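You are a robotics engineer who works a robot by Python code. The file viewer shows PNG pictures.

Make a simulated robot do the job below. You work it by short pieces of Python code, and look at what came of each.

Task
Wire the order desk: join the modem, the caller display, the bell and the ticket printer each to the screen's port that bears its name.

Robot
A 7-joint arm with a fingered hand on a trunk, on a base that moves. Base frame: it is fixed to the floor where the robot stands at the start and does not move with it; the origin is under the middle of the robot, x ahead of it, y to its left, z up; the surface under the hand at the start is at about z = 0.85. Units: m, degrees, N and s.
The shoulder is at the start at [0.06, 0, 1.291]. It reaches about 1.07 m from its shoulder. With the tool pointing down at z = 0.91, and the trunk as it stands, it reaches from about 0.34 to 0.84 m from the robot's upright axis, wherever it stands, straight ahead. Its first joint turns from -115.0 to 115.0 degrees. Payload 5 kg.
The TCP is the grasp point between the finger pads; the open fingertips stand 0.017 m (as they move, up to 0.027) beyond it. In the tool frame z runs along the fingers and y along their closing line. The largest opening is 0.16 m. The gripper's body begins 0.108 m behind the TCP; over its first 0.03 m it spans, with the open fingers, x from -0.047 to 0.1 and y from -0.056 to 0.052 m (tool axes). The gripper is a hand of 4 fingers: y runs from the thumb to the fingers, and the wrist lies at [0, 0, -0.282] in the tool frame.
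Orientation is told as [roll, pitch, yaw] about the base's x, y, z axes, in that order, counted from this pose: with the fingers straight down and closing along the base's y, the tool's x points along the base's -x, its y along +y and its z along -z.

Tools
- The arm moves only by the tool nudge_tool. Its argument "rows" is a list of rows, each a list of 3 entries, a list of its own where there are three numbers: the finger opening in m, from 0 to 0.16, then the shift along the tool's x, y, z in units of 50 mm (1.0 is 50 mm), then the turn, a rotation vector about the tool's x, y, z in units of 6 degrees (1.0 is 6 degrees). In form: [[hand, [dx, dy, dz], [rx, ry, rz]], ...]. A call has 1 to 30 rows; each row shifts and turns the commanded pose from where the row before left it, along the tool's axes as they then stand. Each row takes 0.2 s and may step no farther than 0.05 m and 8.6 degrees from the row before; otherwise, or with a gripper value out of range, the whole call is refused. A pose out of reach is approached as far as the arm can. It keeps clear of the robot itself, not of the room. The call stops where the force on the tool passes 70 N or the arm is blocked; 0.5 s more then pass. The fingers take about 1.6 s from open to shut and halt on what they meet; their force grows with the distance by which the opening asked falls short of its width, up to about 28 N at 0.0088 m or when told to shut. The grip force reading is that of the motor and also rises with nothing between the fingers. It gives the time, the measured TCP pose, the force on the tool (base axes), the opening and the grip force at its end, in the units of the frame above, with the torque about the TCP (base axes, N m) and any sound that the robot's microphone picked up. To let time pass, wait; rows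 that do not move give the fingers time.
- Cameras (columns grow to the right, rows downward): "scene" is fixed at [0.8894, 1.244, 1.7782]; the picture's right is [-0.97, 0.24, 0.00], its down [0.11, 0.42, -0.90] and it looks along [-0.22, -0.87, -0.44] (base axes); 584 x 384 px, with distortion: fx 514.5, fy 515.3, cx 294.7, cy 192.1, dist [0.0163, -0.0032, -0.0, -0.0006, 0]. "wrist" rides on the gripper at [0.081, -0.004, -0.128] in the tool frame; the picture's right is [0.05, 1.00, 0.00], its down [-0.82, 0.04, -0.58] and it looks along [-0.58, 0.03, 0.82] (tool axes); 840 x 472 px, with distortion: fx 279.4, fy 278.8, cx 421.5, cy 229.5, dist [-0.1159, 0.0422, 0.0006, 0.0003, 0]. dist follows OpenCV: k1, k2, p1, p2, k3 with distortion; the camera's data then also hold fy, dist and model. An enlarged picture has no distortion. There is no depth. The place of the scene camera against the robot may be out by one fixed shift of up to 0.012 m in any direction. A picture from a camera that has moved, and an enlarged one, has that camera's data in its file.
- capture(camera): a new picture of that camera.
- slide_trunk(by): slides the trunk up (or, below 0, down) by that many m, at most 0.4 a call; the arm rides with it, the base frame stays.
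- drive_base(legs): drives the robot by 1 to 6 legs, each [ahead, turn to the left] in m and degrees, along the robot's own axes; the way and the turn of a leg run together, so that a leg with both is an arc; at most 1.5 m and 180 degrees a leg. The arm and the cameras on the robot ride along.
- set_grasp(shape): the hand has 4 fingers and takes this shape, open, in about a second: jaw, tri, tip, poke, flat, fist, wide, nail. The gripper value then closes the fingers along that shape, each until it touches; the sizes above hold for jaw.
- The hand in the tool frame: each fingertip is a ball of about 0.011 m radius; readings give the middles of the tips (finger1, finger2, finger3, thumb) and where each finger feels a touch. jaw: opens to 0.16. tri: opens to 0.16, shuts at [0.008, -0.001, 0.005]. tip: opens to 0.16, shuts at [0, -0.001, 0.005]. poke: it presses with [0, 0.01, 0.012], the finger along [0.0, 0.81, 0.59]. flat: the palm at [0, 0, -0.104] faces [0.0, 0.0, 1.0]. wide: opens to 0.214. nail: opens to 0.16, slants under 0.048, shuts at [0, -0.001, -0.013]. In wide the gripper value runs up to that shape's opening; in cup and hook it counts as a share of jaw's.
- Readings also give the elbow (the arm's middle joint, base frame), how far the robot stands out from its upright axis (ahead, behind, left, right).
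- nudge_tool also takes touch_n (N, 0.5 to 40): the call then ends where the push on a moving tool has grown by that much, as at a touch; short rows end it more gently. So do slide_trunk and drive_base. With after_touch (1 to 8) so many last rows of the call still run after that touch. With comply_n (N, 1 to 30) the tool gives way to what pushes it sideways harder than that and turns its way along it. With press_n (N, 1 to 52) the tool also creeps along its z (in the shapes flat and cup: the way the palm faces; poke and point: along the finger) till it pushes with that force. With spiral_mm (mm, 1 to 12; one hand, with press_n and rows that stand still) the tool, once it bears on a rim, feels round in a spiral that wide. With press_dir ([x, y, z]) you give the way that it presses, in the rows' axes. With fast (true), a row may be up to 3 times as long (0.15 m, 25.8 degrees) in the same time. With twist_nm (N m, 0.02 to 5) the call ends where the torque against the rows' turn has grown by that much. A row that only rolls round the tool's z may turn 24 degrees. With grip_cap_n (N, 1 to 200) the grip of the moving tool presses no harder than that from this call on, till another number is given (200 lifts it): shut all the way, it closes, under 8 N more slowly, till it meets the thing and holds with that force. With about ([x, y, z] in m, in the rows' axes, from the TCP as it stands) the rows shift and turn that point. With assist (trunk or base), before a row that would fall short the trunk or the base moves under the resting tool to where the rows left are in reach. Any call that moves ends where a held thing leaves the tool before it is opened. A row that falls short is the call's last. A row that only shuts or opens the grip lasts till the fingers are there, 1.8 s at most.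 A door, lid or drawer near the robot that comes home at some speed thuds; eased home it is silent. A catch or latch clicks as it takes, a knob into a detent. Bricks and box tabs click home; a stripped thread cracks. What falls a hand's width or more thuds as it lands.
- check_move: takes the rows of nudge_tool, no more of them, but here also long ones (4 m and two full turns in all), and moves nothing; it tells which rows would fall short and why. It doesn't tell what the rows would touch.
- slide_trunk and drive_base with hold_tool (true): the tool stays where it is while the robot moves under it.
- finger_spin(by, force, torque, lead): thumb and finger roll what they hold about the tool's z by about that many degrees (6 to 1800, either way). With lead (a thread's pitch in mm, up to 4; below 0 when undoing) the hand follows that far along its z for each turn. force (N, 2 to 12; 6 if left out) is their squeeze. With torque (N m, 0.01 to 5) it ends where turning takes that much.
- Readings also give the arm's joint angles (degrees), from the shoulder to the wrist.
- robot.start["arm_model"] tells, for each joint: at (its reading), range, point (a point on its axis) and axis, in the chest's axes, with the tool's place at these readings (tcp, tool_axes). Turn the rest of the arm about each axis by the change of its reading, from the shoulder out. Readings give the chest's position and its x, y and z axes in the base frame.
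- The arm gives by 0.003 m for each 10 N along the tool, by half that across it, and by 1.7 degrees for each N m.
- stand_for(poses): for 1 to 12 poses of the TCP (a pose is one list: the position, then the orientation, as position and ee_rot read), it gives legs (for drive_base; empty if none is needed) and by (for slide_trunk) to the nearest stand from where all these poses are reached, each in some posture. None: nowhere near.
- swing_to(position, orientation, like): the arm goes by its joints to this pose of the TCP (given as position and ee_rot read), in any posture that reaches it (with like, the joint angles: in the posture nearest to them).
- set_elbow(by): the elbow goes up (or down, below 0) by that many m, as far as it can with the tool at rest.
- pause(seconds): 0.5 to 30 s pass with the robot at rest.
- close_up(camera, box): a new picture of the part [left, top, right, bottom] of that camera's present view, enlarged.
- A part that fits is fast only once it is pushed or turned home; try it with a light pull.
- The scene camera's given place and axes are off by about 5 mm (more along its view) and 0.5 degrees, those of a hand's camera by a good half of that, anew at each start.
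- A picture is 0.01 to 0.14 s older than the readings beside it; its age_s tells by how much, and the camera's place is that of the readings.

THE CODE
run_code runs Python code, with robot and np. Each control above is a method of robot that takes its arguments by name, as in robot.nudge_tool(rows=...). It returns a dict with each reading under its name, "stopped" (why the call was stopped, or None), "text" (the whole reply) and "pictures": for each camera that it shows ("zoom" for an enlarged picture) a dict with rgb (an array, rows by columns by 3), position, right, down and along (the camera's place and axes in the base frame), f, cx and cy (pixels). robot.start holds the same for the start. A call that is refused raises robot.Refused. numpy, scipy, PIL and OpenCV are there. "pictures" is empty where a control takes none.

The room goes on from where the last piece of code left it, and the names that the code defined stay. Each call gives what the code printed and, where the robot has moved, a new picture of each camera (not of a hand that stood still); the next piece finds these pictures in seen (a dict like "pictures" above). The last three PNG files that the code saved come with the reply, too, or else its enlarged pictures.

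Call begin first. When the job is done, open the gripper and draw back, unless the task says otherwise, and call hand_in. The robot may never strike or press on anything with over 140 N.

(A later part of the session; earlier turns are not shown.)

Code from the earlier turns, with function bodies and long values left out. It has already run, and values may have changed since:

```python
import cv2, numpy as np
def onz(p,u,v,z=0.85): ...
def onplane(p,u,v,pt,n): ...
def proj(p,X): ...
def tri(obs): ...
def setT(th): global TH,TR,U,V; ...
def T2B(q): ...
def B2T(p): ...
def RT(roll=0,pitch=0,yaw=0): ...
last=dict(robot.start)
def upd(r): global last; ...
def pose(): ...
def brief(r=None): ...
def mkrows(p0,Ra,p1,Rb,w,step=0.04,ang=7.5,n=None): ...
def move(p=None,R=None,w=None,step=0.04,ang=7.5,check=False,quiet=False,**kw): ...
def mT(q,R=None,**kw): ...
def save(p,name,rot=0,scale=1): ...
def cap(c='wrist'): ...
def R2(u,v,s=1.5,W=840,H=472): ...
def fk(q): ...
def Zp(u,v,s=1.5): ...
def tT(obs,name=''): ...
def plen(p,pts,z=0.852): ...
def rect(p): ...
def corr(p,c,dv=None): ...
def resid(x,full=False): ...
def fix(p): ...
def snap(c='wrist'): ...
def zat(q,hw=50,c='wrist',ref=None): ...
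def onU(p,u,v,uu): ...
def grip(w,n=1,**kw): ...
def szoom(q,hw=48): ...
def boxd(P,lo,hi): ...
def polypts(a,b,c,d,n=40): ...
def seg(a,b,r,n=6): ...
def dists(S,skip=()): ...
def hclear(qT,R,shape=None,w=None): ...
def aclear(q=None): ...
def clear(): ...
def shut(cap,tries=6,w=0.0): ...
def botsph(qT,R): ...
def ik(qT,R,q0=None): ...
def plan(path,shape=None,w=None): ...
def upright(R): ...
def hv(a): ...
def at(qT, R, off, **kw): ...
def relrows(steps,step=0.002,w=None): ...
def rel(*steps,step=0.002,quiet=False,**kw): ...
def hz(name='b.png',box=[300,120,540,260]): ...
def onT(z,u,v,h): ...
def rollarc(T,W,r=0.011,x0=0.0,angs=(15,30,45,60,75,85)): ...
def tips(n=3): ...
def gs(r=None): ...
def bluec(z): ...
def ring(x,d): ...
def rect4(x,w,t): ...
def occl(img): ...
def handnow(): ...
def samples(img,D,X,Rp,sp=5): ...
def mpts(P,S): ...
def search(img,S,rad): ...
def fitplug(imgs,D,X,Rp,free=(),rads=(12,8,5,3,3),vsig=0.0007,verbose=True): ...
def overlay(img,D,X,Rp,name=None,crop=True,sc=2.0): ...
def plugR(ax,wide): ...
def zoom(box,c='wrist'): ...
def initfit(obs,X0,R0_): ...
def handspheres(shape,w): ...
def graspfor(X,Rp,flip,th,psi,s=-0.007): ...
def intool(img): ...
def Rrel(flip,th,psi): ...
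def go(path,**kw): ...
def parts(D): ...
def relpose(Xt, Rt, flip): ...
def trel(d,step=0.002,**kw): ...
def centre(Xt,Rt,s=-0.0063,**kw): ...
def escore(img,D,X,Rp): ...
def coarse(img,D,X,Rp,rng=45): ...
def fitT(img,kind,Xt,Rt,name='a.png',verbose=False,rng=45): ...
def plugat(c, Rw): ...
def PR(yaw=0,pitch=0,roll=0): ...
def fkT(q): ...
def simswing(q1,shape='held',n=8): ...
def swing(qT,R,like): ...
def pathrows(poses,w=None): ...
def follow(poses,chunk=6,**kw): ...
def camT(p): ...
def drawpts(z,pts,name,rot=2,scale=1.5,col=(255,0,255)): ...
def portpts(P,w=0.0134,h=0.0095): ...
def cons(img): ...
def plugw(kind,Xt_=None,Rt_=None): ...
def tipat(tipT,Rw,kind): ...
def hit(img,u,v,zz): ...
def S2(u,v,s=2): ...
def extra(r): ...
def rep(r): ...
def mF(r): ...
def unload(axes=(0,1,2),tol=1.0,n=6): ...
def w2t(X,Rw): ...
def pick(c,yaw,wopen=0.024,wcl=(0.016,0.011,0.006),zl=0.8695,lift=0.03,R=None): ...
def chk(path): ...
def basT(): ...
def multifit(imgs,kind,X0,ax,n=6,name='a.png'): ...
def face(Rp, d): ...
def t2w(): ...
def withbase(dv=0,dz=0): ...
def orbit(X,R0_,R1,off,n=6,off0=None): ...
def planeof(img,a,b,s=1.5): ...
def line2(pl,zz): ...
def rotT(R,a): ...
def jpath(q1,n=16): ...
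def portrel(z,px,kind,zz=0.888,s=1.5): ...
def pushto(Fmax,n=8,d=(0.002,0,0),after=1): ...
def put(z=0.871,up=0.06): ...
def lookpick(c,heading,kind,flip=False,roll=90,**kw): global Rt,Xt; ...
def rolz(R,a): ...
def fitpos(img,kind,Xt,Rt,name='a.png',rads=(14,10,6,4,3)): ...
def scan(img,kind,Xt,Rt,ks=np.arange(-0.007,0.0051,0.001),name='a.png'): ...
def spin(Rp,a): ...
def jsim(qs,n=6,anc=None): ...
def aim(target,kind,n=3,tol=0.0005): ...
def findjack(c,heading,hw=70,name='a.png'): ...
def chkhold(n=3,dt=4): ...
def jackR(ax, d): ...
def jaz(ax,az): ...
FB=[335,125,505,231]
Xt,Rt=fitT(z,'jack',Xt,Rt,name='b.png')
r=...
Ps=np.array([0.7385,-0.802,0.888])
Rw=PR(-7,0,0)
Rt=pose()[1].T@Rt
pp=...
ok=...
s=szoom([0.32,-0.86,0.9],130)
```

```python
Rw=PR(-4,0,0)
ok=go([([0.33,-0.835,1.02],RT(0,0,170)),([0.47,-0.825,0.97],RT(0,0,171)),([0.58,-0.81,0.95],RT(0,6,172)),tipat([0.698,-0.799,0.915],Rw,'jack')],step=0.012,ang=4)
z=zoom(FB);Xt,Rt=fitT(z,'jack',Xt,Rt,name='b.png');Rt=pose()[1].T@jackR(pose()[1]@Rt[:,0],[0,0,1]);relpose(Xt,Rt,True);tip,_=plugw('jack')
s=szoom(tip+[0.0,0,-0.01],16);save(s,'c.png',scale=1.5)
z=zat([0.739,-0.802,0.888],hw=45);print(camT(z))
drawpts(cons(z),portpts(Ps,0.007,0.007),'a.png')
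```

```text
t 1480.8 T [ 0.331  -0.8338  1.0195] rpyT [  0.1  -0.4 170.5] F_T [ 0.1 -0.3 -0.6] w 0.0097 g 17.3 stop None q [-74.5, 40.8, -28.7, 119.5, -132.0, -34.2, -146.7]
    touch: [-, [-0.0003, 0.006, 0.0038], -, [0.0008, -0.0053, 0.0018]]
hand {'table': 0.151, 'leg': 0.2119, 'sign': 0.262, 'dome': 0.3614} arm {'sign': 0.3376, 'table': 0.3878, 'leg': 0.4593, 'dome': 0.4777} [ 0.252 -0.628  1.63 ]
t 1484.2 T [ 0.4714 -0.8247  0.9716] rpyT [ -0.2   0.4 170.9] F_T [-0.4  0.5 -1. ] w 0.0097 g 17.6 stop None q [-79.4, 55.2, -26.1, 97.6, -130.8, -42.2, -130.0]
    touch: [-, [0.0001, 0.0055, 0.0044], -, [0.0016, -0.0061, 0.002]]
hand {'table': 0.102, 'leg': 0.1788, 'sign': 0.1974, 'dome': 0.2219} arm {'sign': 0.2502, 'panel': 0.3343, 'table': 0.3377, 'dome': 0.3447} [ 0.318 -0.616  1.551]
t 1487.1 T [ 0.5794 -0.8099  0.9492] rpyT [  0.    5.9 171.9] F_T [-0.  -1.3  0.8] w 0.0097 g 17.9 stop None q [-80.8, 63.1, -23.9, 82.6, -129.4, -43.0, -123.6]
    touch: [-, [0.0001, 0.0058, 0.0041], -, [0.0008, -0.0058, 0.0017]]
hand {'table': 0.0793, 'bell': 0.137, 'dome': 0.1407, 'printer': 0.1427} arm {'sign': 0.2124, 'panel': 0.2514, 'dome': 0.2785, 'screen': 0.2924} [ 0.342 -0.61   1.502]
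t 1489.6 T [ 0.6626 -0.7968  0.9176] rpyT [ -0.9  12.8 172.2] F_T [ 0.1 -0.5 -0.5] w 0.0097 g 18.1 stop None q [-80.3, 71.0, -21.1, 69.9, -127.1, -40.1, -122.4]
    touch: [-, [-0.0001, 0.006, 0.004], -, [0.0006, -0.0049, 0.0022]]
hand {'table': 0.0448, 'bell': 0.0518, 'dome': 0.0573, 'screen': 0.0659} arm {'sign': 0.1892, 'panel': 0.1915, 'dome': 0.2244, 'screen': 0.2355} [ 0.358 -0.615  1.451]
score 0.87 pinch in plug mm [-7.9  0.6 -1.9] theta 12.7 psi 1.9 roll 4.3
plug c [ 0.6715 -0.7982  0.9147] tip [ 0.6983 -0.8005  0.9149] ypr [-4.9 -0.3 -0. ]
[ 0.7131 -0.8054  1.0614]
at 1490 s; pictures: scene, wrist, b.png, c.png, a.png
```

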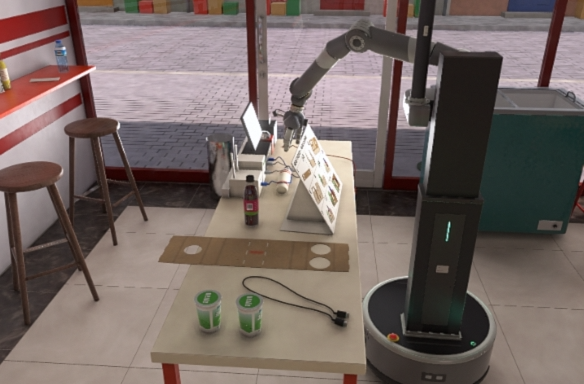

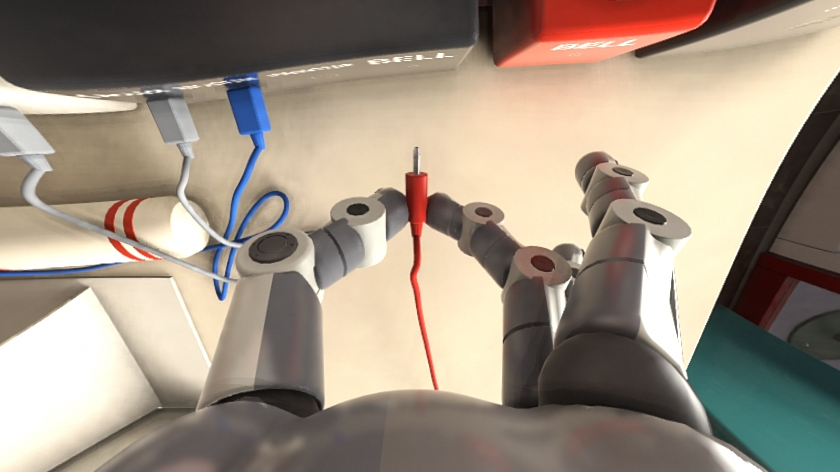

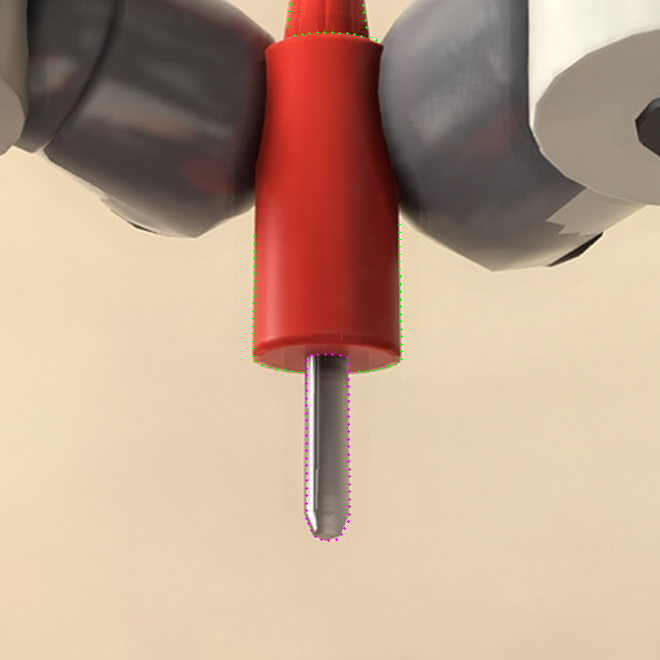

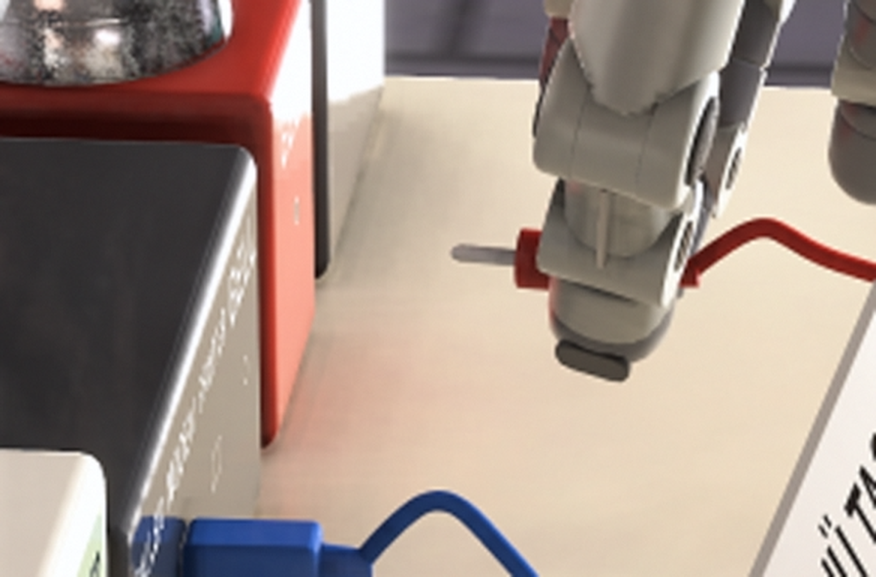

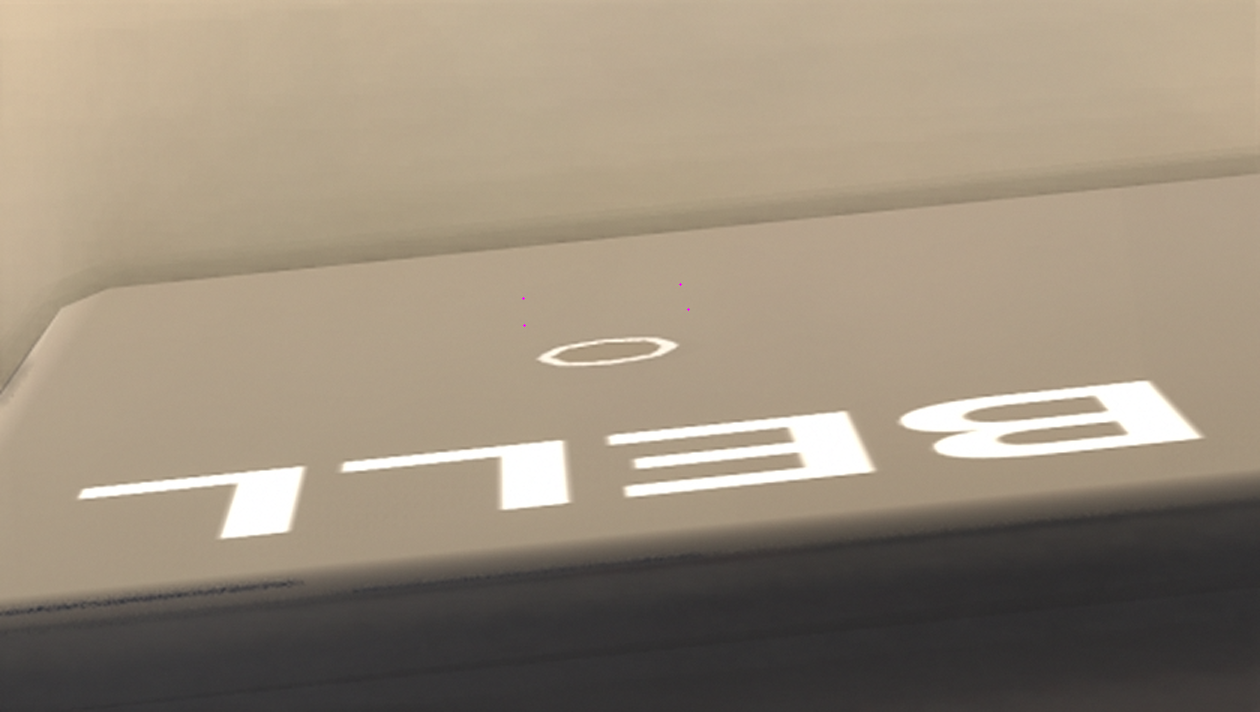

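```python
d=portrel(z,(607,351),'jack');tip,_=plugw('jack');Pm=tip+d
Rw=PR(-4,1,0)
go([tipat(Pm+[-0.016,0.001,0.008],Rw,'jack')],step=0.005,touch_n=2.5)
go([tipat(Pm+[-0.005,0.0004,0.0],Rw,'jack')],step=0.002,touch_n=2)
z=zoom(FB);Xt,Rt=fitpos(z,'jack',Xt,Rt,name='b.png');relpose(Xt,Rt,True)
aim(Pm+[-0.004,0.0003,0],'jack')
s=szoom(Pm+[-0.005,0,0],10);save(s,'a.png',scale=2)
```

```text
plug c [ 0.6715 -0.7982  0.9147] tip [ 0.6983 -0.8005  0.9149] ypr [-4.9 -0.3 -0. ]
port [ 0.7403 -0.802   0.888 ] port-tip [ 41.9  -1.5 -26.9]
plug c [ 0.6715 -0.7982  0.9147] tip [ 0.6983 -0.8005  0.9149] ypr [-4.9 -0.3 -0. ]
t 1491.7 T [ 0.6869 -0.7985  0.899 ] rpyT [ -0.7  11.6 173.3] F_T [ 0.3  0.7 -0.3] w 0.0097 g 18.3 stop None q [-80.2, 77.3, -22.5, 59.1, -128.1, -45.8, -116.0]
    touch: [-, [0.0, 0.0063, 0.0035], -, [0.0006, -0.0048, 0.0013]]
hand {'bell': 0.0257, 'table': 0.0271, 'dome': 0.0323, 'printer': 0.0414} arm {'panel': 0.1555, 'sign': 0.1819, 'dome': 0.1935, 'screen': 0.2051} [ 0.366 -0.618  1.409]
t 1494.2 T [ 0.7017 -0.7984  0.8928] rpyT [ -0.7  11.7 173.3] F_T [-0.3  0.1 -0.3] w 0.0097 g 17.5 stop None q [-79.9, 80.0, -23.0, 54.0, -128.2, -48.1, -113.0]
    touch: [-, [-0.0002, 0.0062, 0.0041], -, [0.0011, -0.0053, 0.0021]]
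hand {'bell': 0.0109, 'dome': 0.0175, 'table': 0.0209, 'screen': 0.0272} arm {'panel': 0.1414, 'sign': 0.1775, 'dome': 0.1828, 'screen': 0.1947} [ 0.367 -0.621  1.391]
score 0.74 pinch in plug mm [-7.6  0.7 -1.3] theta 12.7 psi 1.9 roll 4.3
plug c [ 0.7103 -0.8001  0.8885] tip [ 0.7372 -0.8019  0.8881] ypr [-3.9  0.9 -0.1]
at 1497 s; pictures: scene, wrist, b.png, a.png
```

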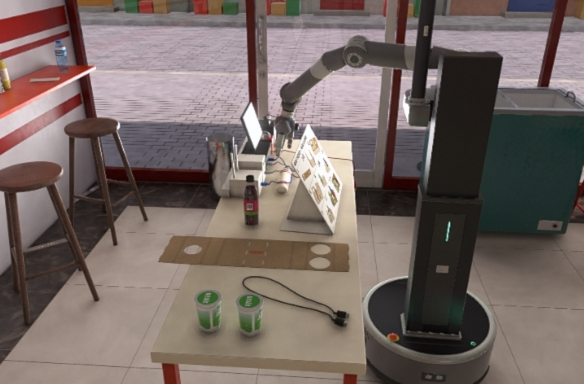

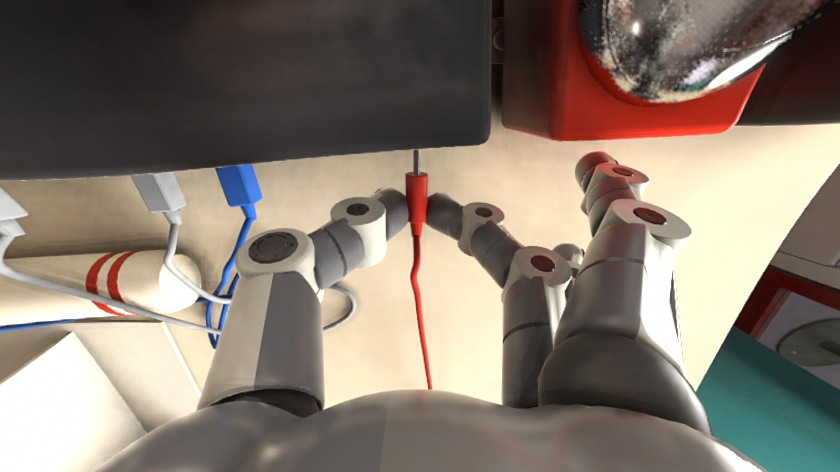

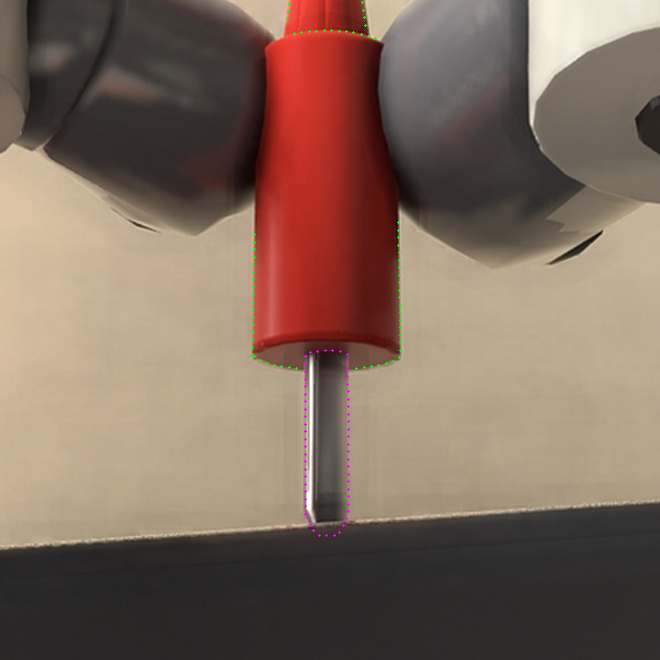

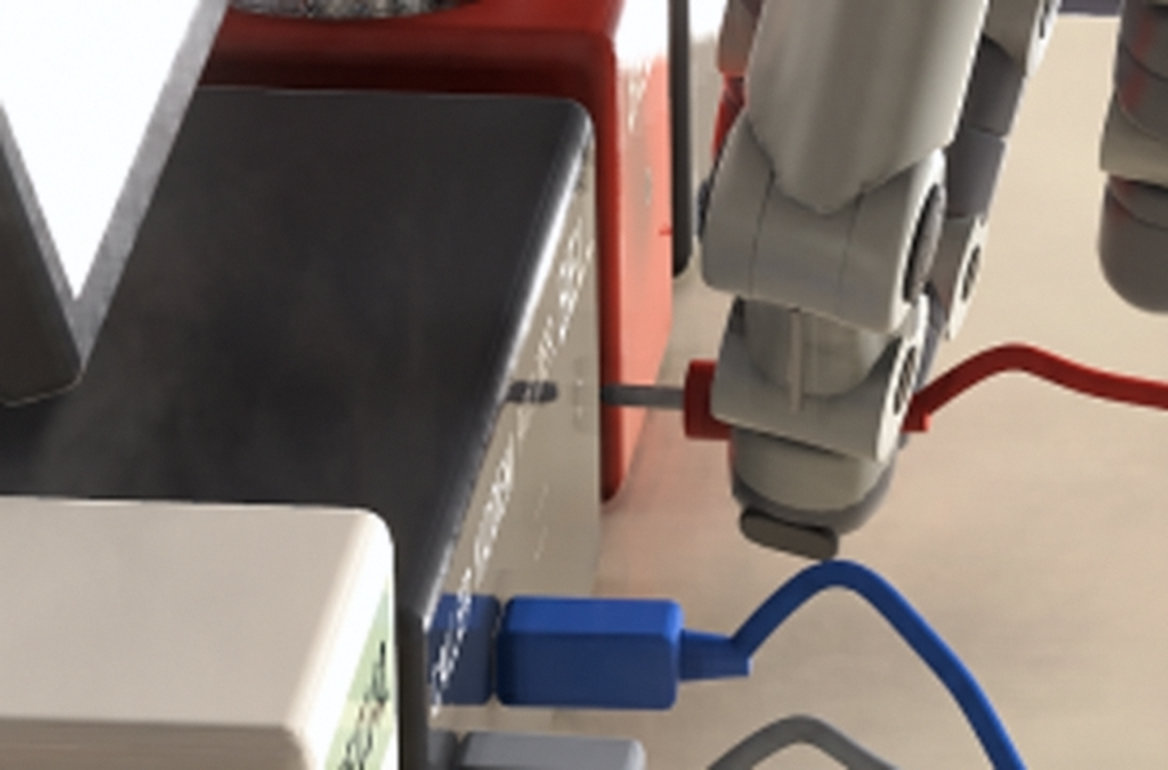

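```python
ok=pushto(7,8,d=(0.0018,-0.0001,0.00005));plugw('jack');clear()
s=szoom(Pm+[-0.005,0,0],10);save(s,'a.png',scale=2)
```

```text
u 0.7026 F [-0.2 -0.1 -0.1] tq [-0.02  0.02  0.01] w 0.0097 ['-', 'T', '-', 'T'] []
u 0.7033 F [-0.9 -0.   0.1] tq [-0.01  0.01  0.01] w 0.0097 ['-', 'T', '-', 'T'] []
u 0.7055 F [-0.5 -0.3 -0.1] tq [ 0.    0.   -0.04] w 0.0097 ['-', 'T', '-', 'T'] []
u 0.7076 F [-2.2 -0.3 -0.1] tq [ 0.    0.   -0.03] w 0.0097 ['-', 'T', '-', 'T'] []
u 0.7094 F [-4.7  0.7 -0.7] tq [0.   0.02 0.01] w 0.0097 ['-', 'T', '-', 'T'] []
u 0.7104 F [-5.  -0.2 -0.3] tq [-0.01  0.03 -0.03] w 0.0097 ['-', 'T', '-', 'T'] []
u 0.7121 F [-6.1 -0.1  0.5] tq [-0.04  0.04 -0.02] w 0.0097 ['T', 'T', '-', 'T'] []
u 0.7122 F [-8.7  0.6 -0.8] tq [-0.02  0.    0.  ] w 0.0097 ['T', 'T', '-', 'T'] []
plug c [ 0.7208 -0.8006  0.8892] tip [ 0.7477 -0.8024  0.8886] ypr [-3.9  1.3 -0.2]
hand {'bell': 0.0004, 'dome': 0.0068, 'screen': 0.0167, 'panel': 0.0199} arm {'panel': 0.1288, 'sign': 0.1767, 'dome': 0.1774, 'screen': 0.1905} [ 0.367 -0.625  1.376]
at 1507 s; pictures: scene, wrist, a.png
```

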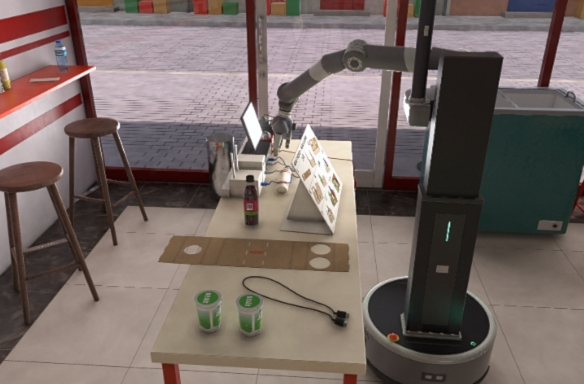

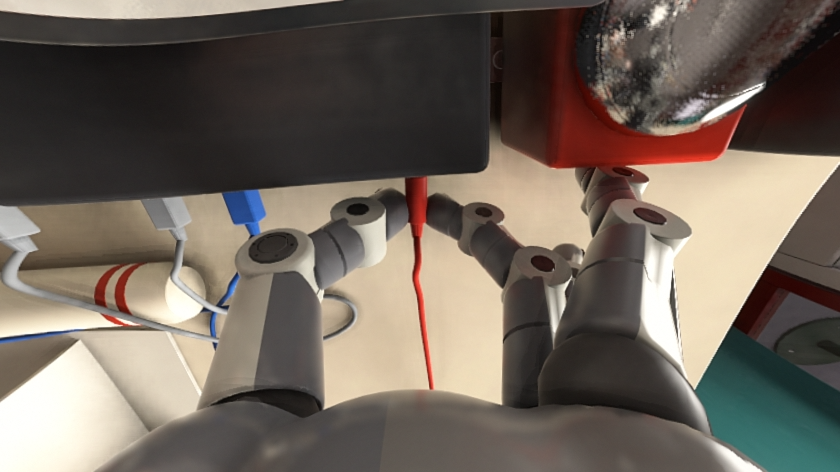

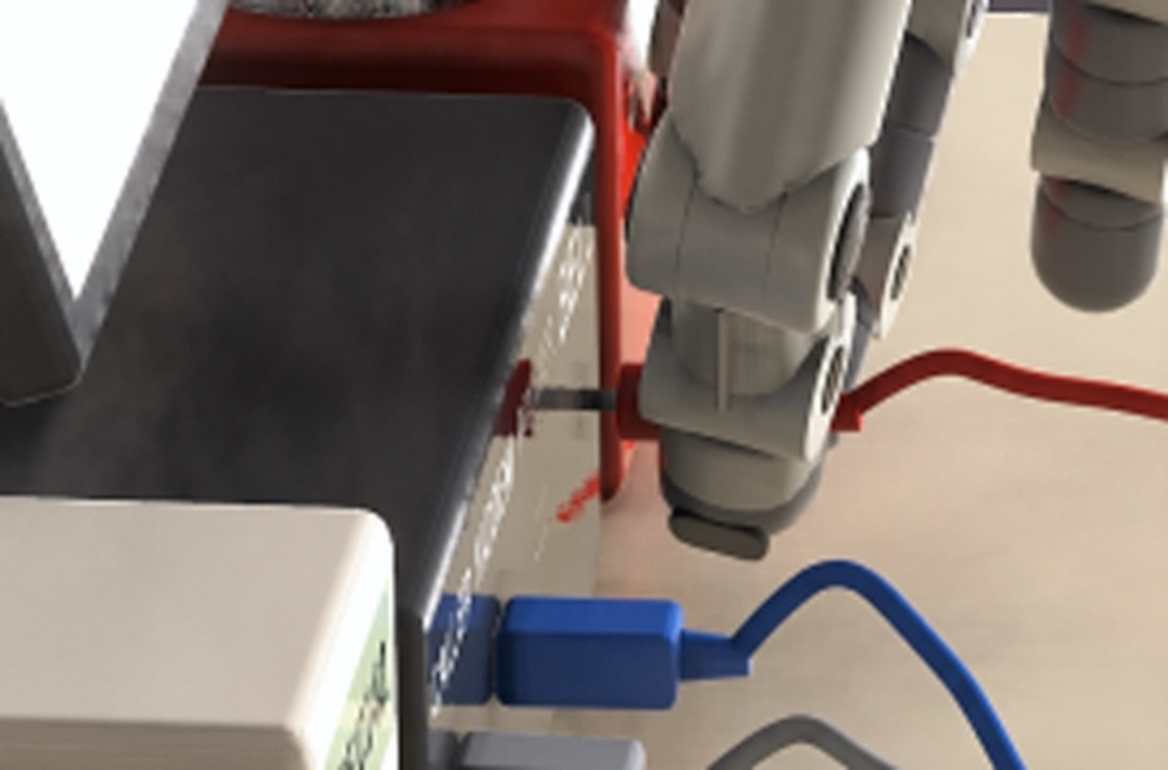

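```python
rel([-0.004,0,0],step=0.002);unload(n=4)
for w_ in (0.009,0.013,0.02): r=grip(w_,2)
Xw,Rw_=t2w()
rel([-0.017,0.0012,0.0],step=0.003)
z=zoom([335,115,505,211]);Xt,Rt=fitT(z,'jack',*w2t(Xw,Rw_),name='a.png');Rt=pose()[1].T@jackR(pose()[1]@Rt[:,0],[0,0,1]);plugw('jack');relpose(Xt,Rt,True)
s=szoom(Pm+[-0.015,0,0],10);save(s,'b.png',scale=1.5)
```

```text
t 1508.4 T [ 0.7119 -0.7993  0.8933] rpyT [ -0.7  11.4 173.3] F_T [-1.4 -0.3 -0.7] w 0.0097 g 17.7 stop None q [-79.6, 82.2, -23.7, 49.3, -128.3, -50.9, -109.8]
    touch: [-, [-0.0006, 0.0055, 0.0044], -, [0.0008, -0.0048, 0.0021]]
F [-2.1 -0.1 -0.8]
F [ 0.5 -0.2 -0.3]
t 1516.4 T [ 0.6946 -0.7968  0.8921] rpyT [ -0.7  11.5 173.3] F_T [-0.9  1.2  0.1] w 0.0196 g 0.1 stop None q [-80.2, 79.2, -23.0, 56.0, -127.9, -47.2, -114.2]
score 0.68 plug c [ 0.7196 -0.8006  0.8859] tip [ 0.7463 -0.8014  0.8897] ypr [-1.7 -8.1 -0. ]
pinch in plug mm [-23.7   3.    4.7] theta 3.7 psi 4.7 roll 3.5
at 1516 s; pictures: scene, wrist, a.png, b.png
```

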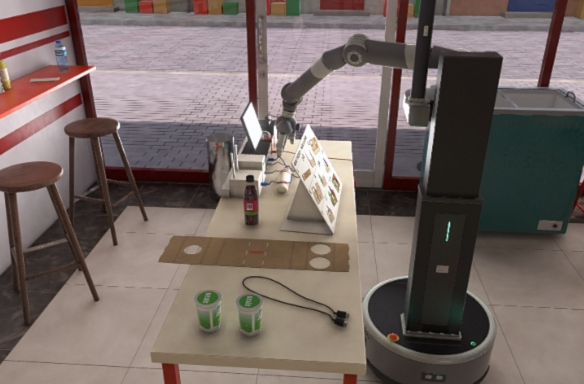

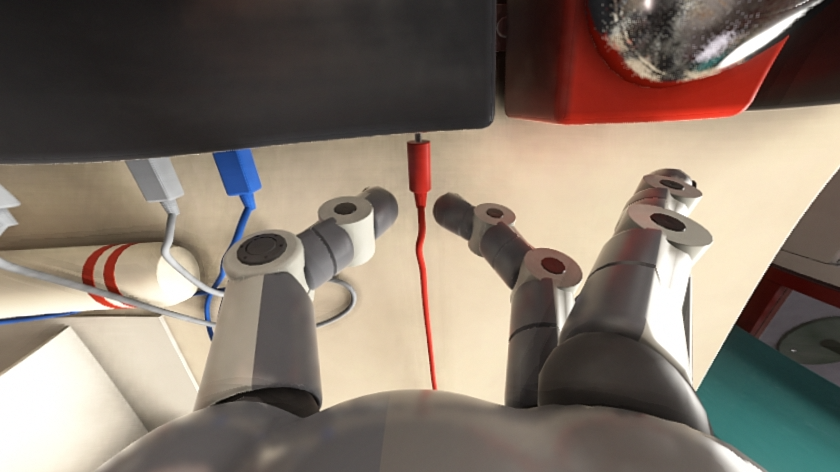

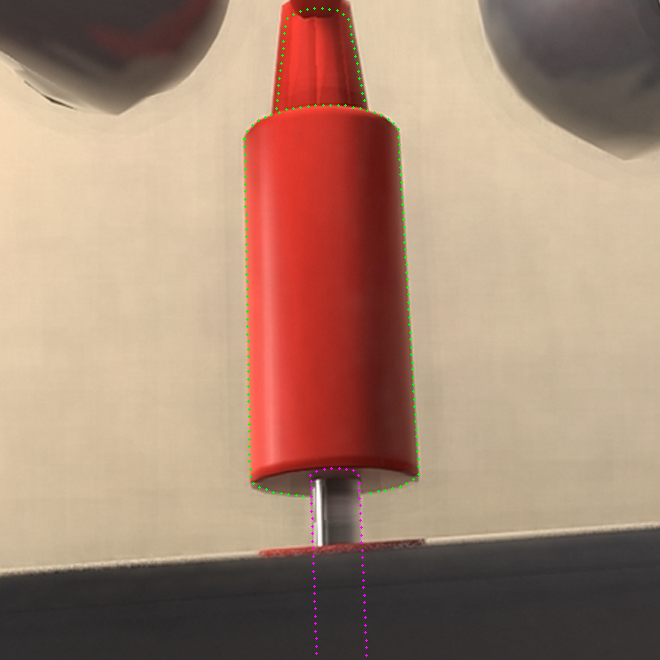

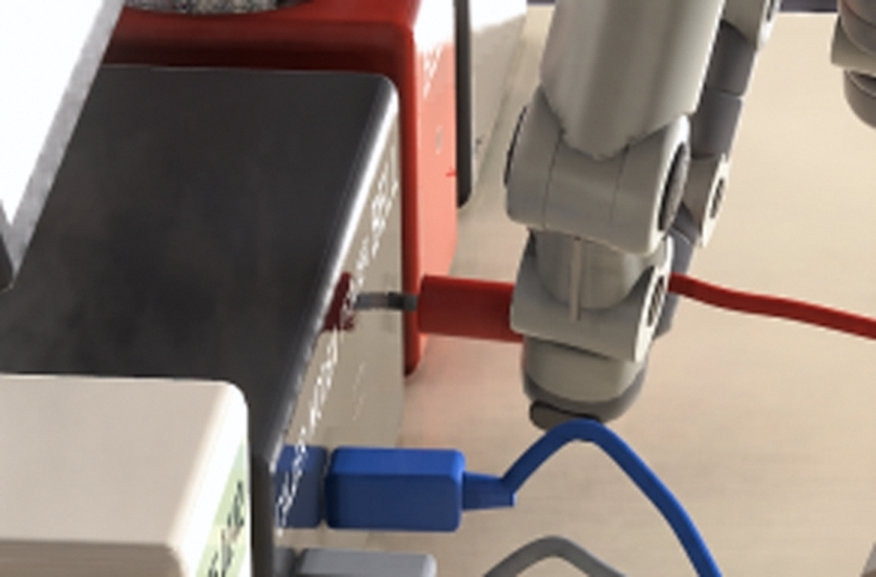

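```python
rel([0,-0.003,-0.0005],step=0.001)
for w_ in (0.014,0.009,0.004): r=grip(w_,2)
brief(r);z=zoom([335,115,505,211]);save(z,'a.png',scale=1.2)
ok=pushto(19,14,d=(0.002,-0.00005,0.0001));clear()
s=szoom(Pm+[-0.015,0,0],10);save(s,'b.png',scale=1.5)
z=zoom([335,115,505,211]);save(z,'c.png',scale=1.2)
```

```text
t 1517.4 T [ 0.6942 -0.7996  0.8919] rpyT [ -0.7  11.4 173.3] F_T [0.2 0.2 0.6] w 0.0196 g 0.0 stop None q [-79.9, 79.5, -23.0, 55.6, -127.9, -47.4, -114.1]
t 1520.9 T [ 0.6942 -0.7996  0.892 ] rpyT [ -0.7  11.4 173.3] F_T [-0.1  0.7 -0.1] w 0.0057 g 6.2 stop None q [-79.9, 79.5, -23.0, 55.5, -127.9, -47.4, -114.1]
    touch: [-, [0.0021, 0.0027, 0.0051], -, [0.0024, -0.003, 0.006]]
u 0.6952 F [-1.2 -0.1  0.3] tq [-0.03  0.02 -0.01] w 0.0029 ['-', 'T', '-', 'T'] []
u 0.6977 F [-1.7 -0.3  0.3] tq [-0.01 -0.03 -0.02] w 0.0026 ['-', 'T', '-', 'T'] []
u 0.6983 F [-2.3  0.7  0.2] tq [-0.03 -0.01  0.03] w 0.0026 ['-', 'T', '-', 'T'] []
u 0.6998 F [-4.5  0.5 -0.2] tq [0.01 0.04 0.  ] w 0.0025 ['-', 'T', '-', 'T'] []
u 0.7028 F [-4.8  0.6 -0.3] tq [-0.01  0.03 -0.02] w 0.0026 ['-', 'T', '-', 'T'] []
u 0.7032 F [-6.1  0.5 -0.6] tq [-0.01 -0.   -0.03] w 0.0028 ['-', 'T', '-', 'T'] []
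u 0.7079 F [-3.6  0.2 -1. ] tq [-0.03  0.01  0.01] w 0.0031 ['-', 'T', '-', 'T'] []
u 0.7113 F [-2.3  0.3 -0.7] tq [ 0.01 -0.01 -0.01] w 0.0031 ['-', 'T', '-', 'T'] []
u 0.7116 F [-2.3 -0.1 -0.2] tq [0.01 0.   0.01] w 0.0031 ['-', 'T', '-', 'T'] []
u 0.7151 F [-3.1  0.1  0.1] tq [0.01 0.03 0.  ] w 0.0025 ['-', 'T', '-', 'T'] []
u 0.7179 F [-2.6  0.  -0.5] tq [0.   0.03 0.03] w 0.0025 ['-', 'T', '-', 'T'] []
u 0.7191 F [-3.8  0.7 -1.4] tq [-0.04  0.01 -0.15] w 0.0025 ['T', 'T', '-', 'T'] []
u 0.7210 F [-5.6  1.4 -1. ] tq [ 0.03 -0.04 -0.23] w 0.0025 ['T', 'T', '-', 'T'] []
u 0.7216 F [-7.5  1.3 -0.5] tq [-0.07 -0.09 -0.41] w 0.0025 ['T', 'T', '-', 'T'] []
hand {'bell': -0.0073, 'dome': -0.001, 'screen': 0.0075, 'panel': 0.0115} arm {'panel': 0.1204, 'sign': 0.1726, 'dome': 0.1749, 'screen': 0.1877} [ 0.367 -0.625  1.364]
at 1539 s; pictures: scene, wrist, a.png, b.png, c.png
```

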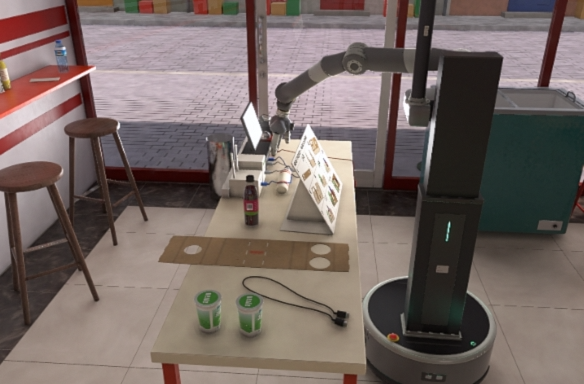

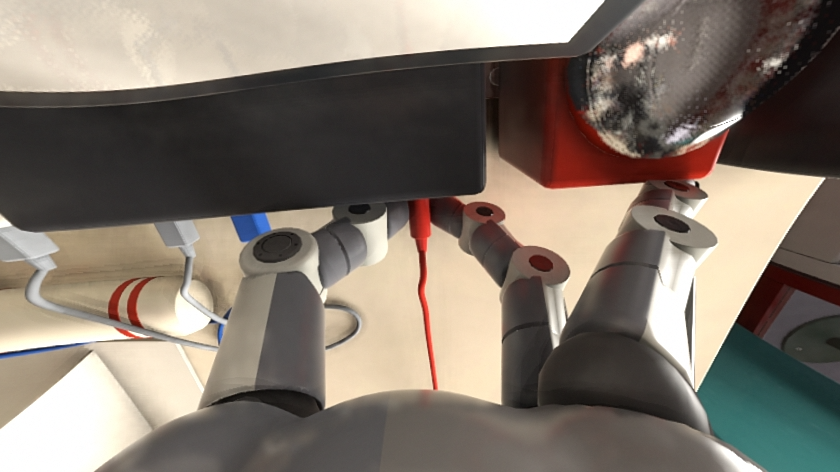

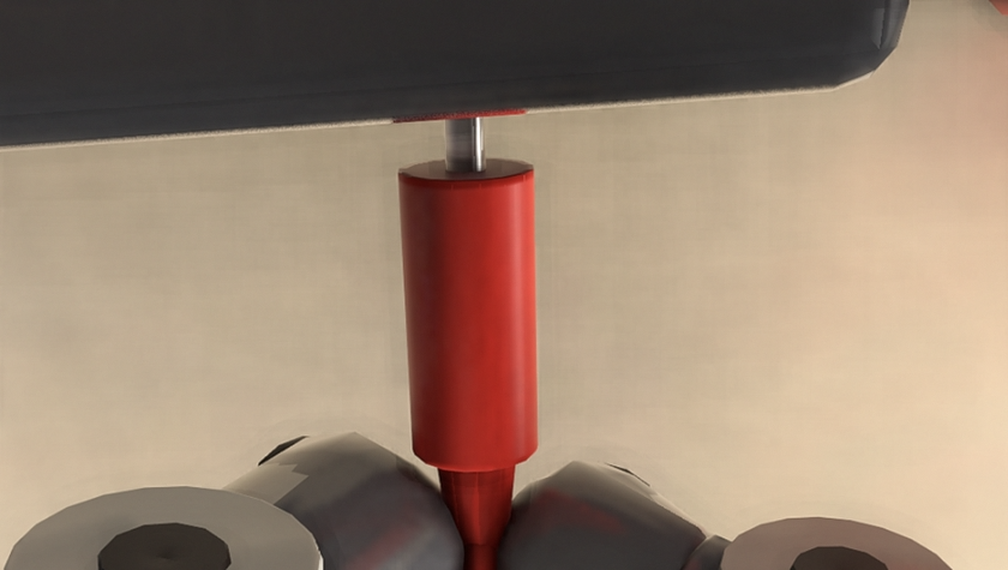

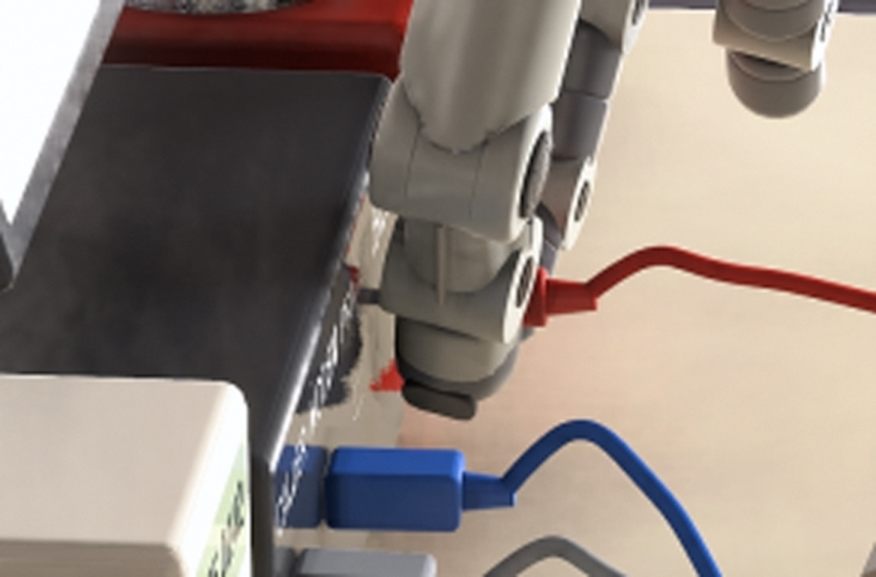

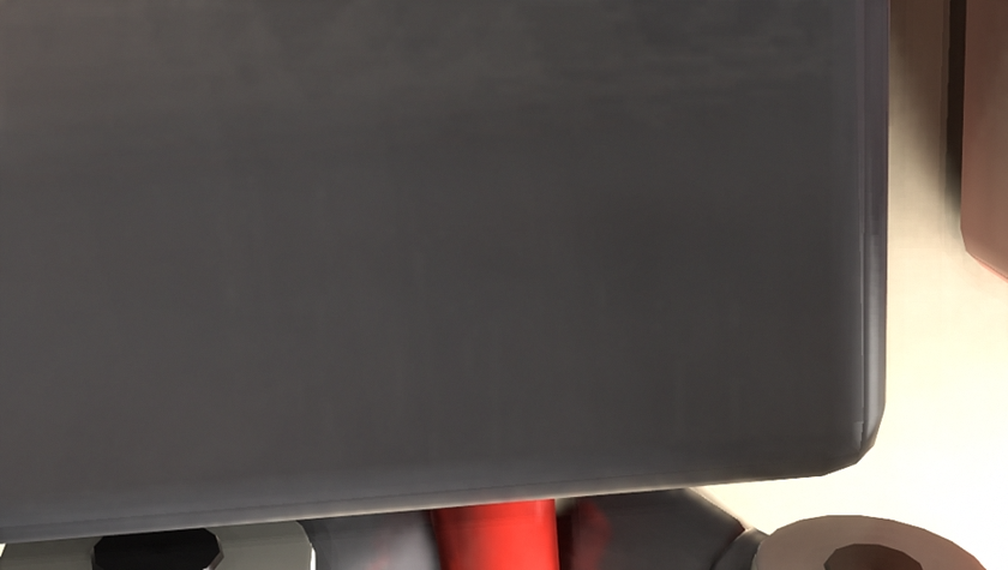

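```python
print(last['fingertips'],last['touch'],last['gripper_force'])
rel([-0.004,0,0],step=0.002)
for w_ in (0.009,0.014,0.022): r=grip(w_,2)
rel([-0.024,0,0.0],step=0.003)
z=zoom([335,115,505,211]);Xt,Rt=fitT(z,'jack',*w2t(T2B([0.7205,-0.8008,0.887]),PR(-2,-2,0)),name='a.png');Rt=pose()[1].T@jackR(pose()[1]@Rt[:,0],[0,0,1]);plugw('jack');relpose(Xt,Rt,True)
s=szoom(Pm+[-0.015,0,0],10);save(s,'b.png',scale=2)
```

```text
[[0.0299, 0.122, -0.0126], [-0.0001, 0.015, 0.0076], [-0.0296, 0.123, -0.0131], [-0.0003, -0.0146, 0.005]] [[0.0391, 0.122, -0.0112], [0.0007, 0.008, 0.004], None, [0.0015, -0.0034, 0.0037]] 0.2
t 1539.3 T [ 0.721  -0.8007  0.8929] rpyT [ -0.8  11.6 172.5] F_T [ 0.9  0.6 -2.2] w 0.003 g 0.2 stop None q [-79.3, 83.7, -24.4, 45.8, -128.1, -52.9, -107.0]
    touch: [[0.0394, 0.1225, -0.0109], [0.0002, 0.0082, 0.0037], -, [0.0016, -0.0037, 0.0038]]
t 1544.6 T [ 0.6958 -0.8011  0.8916] rpyT [ -0.7  11.4 173.1] F_T [-0.3  0.1  0.3] w 0.0217 g 0.1 stop None q [-79.9, 79.7, -23.4, 54.9, -127.6, -48.0, -113.6]
score 0.63 plug c [ 0.7202 -0.8024  0.8856] tip [ 0.747  -0.8026  0.8881] ypr [-0.3 -5.5  0. ]
pinch in plug mm [-23.3   1.1   3.4] theta 6.3 psi 6.2 roll 3.6
at 1545 s; pictures: scene, wrist, a.png, b.png
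```

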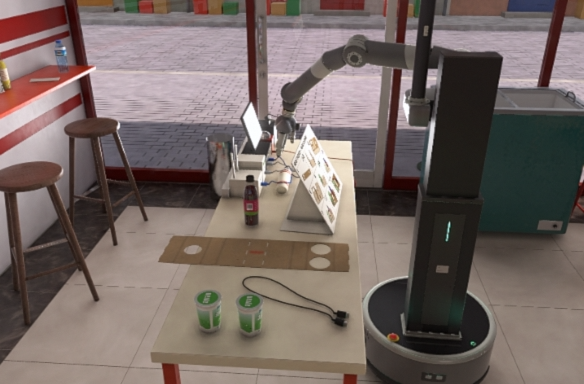

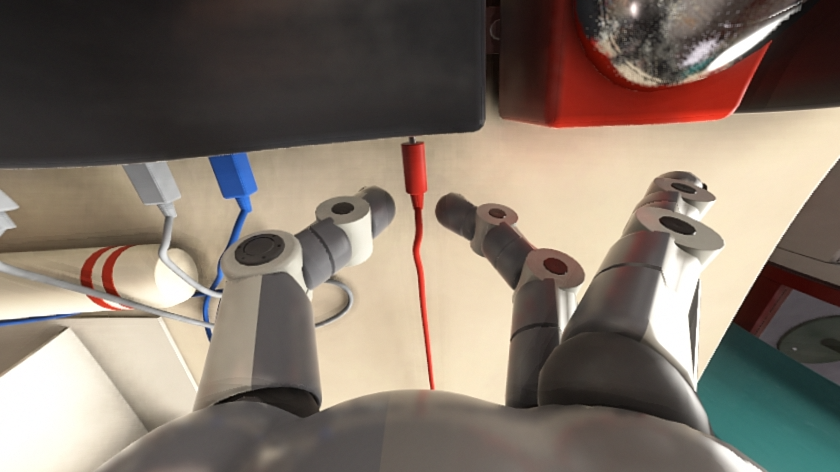

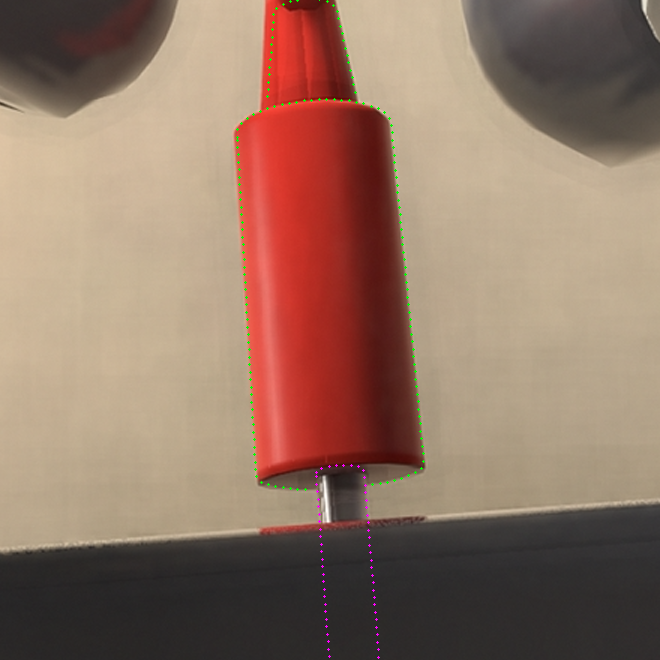

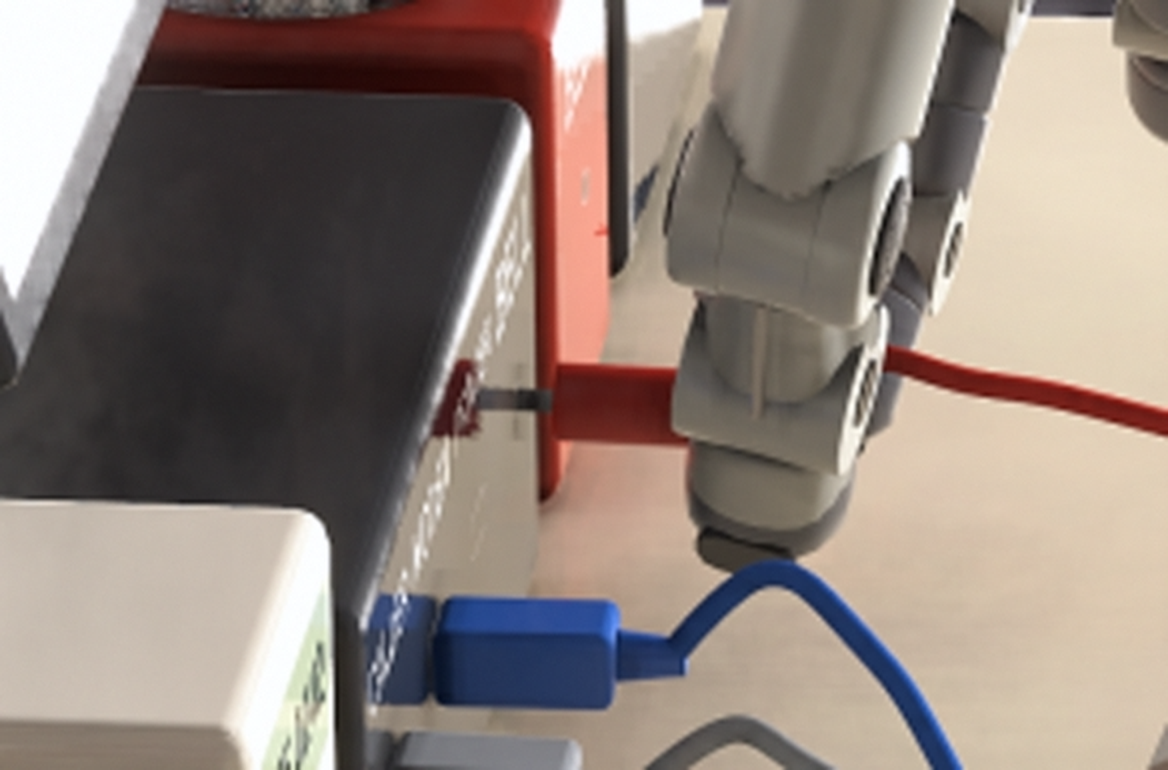

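```python
rel([0.001,-0.001,0.0003],step=0.001)
for w_ in (0.014,0.008): r=grip(w_,2)
r=shut(15,w=0.0)
z=zoom([335,115,505,211]);save(z,'a.png',scale=1.2)
def pushj(Fmax,n,umax,d=(0.002,0,0),after=1):
    snapd=False;k=0
    for i in range(n):
        r=rel(list(d),[0,0,0],[0,0,0],step=0.001,quiet=True);F=mF(r);u=B2T(pose()[0])[0];ft=np.array(r['fingertips'])
        print('u %.4f'%u,'F',F.round(1),'gap %.1f'%((ft[1,1]-ft[3,1])*1000),'g',r['gripper_force'],['T' if t is not None else '-' for t in (r.get('touch') or [])],[l for l in extra(r) if 'mean' not in l])
        if 'snap' in r['text'] or 'click' in r['text']: snapd=True
        if snapd:
            k+=1
            if k>after: break
        if r['stopped'] or F[0]<-Fmax or u>umax or (r.get('touch') and r['touch'][0] is not None): break
    return snapd
ok=pushj(19,12,0.711)
s=szoom(Pm+[-0.015,0,0],10);save(s,'b.png',scale=1.5)
z=zoom([335,115,505,211]);save(z,'c.png',scale=1.2)
```

```text
t 1545.2 T [ 0.6974 -0.8013  0.8944] rpyT [ -0.7  11.3 173.1] F_T [ 0.5  0.4 -0.5] w 0.0217 g 0.0 stop None q [-80.0, 79.8, -23.5, 54.4, -127.7, -48.5, -113.0]
w 0.0 g 14.4 tips [[0.0298, 0.0943, 0.0037], [0.0004, 0.0124, 0.0069], [-0.0298, 0.0953, 0.0041], [0.0004, -0.0127, 0.0043]] touch [None, [-0.0007, 0.0043, 0.0059], None, [0.002, -0.002, 0.0062]] F [-1.1  0.5  0. ]
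u 0.6973 F [-2.7  1.3  0.4] gap 25.1 g 14.9 ['-', 'T', '-', 'T'] []
u 0.6976 F [-6.   0.6  0. ] gap 25.1 g 15.3 ['-', 'T', '-', 'T'] []
u 0.6993 F [-10.4   1.7   0.4] gap 24.4 g 15.4 ['-', 'T', '-', 'T'] []
u 0.6996 F [-12.2   2.    1.6] gap 24.4 g 15.0 ['-', 'T', '-', 'T'] []
u 0.6995 F [-15.9   1.7   1.2] gap 24.4 g 15.2 ['-', 'T', '-', 'T'] []
u 0.6998 F [-20.7   2.8   1.4] gap 24.4 g 14.9 ['-', 'T', '-', 'T'] []
at 1557 s; pictures: scene, wrist, a.png, b.png, c.png
```

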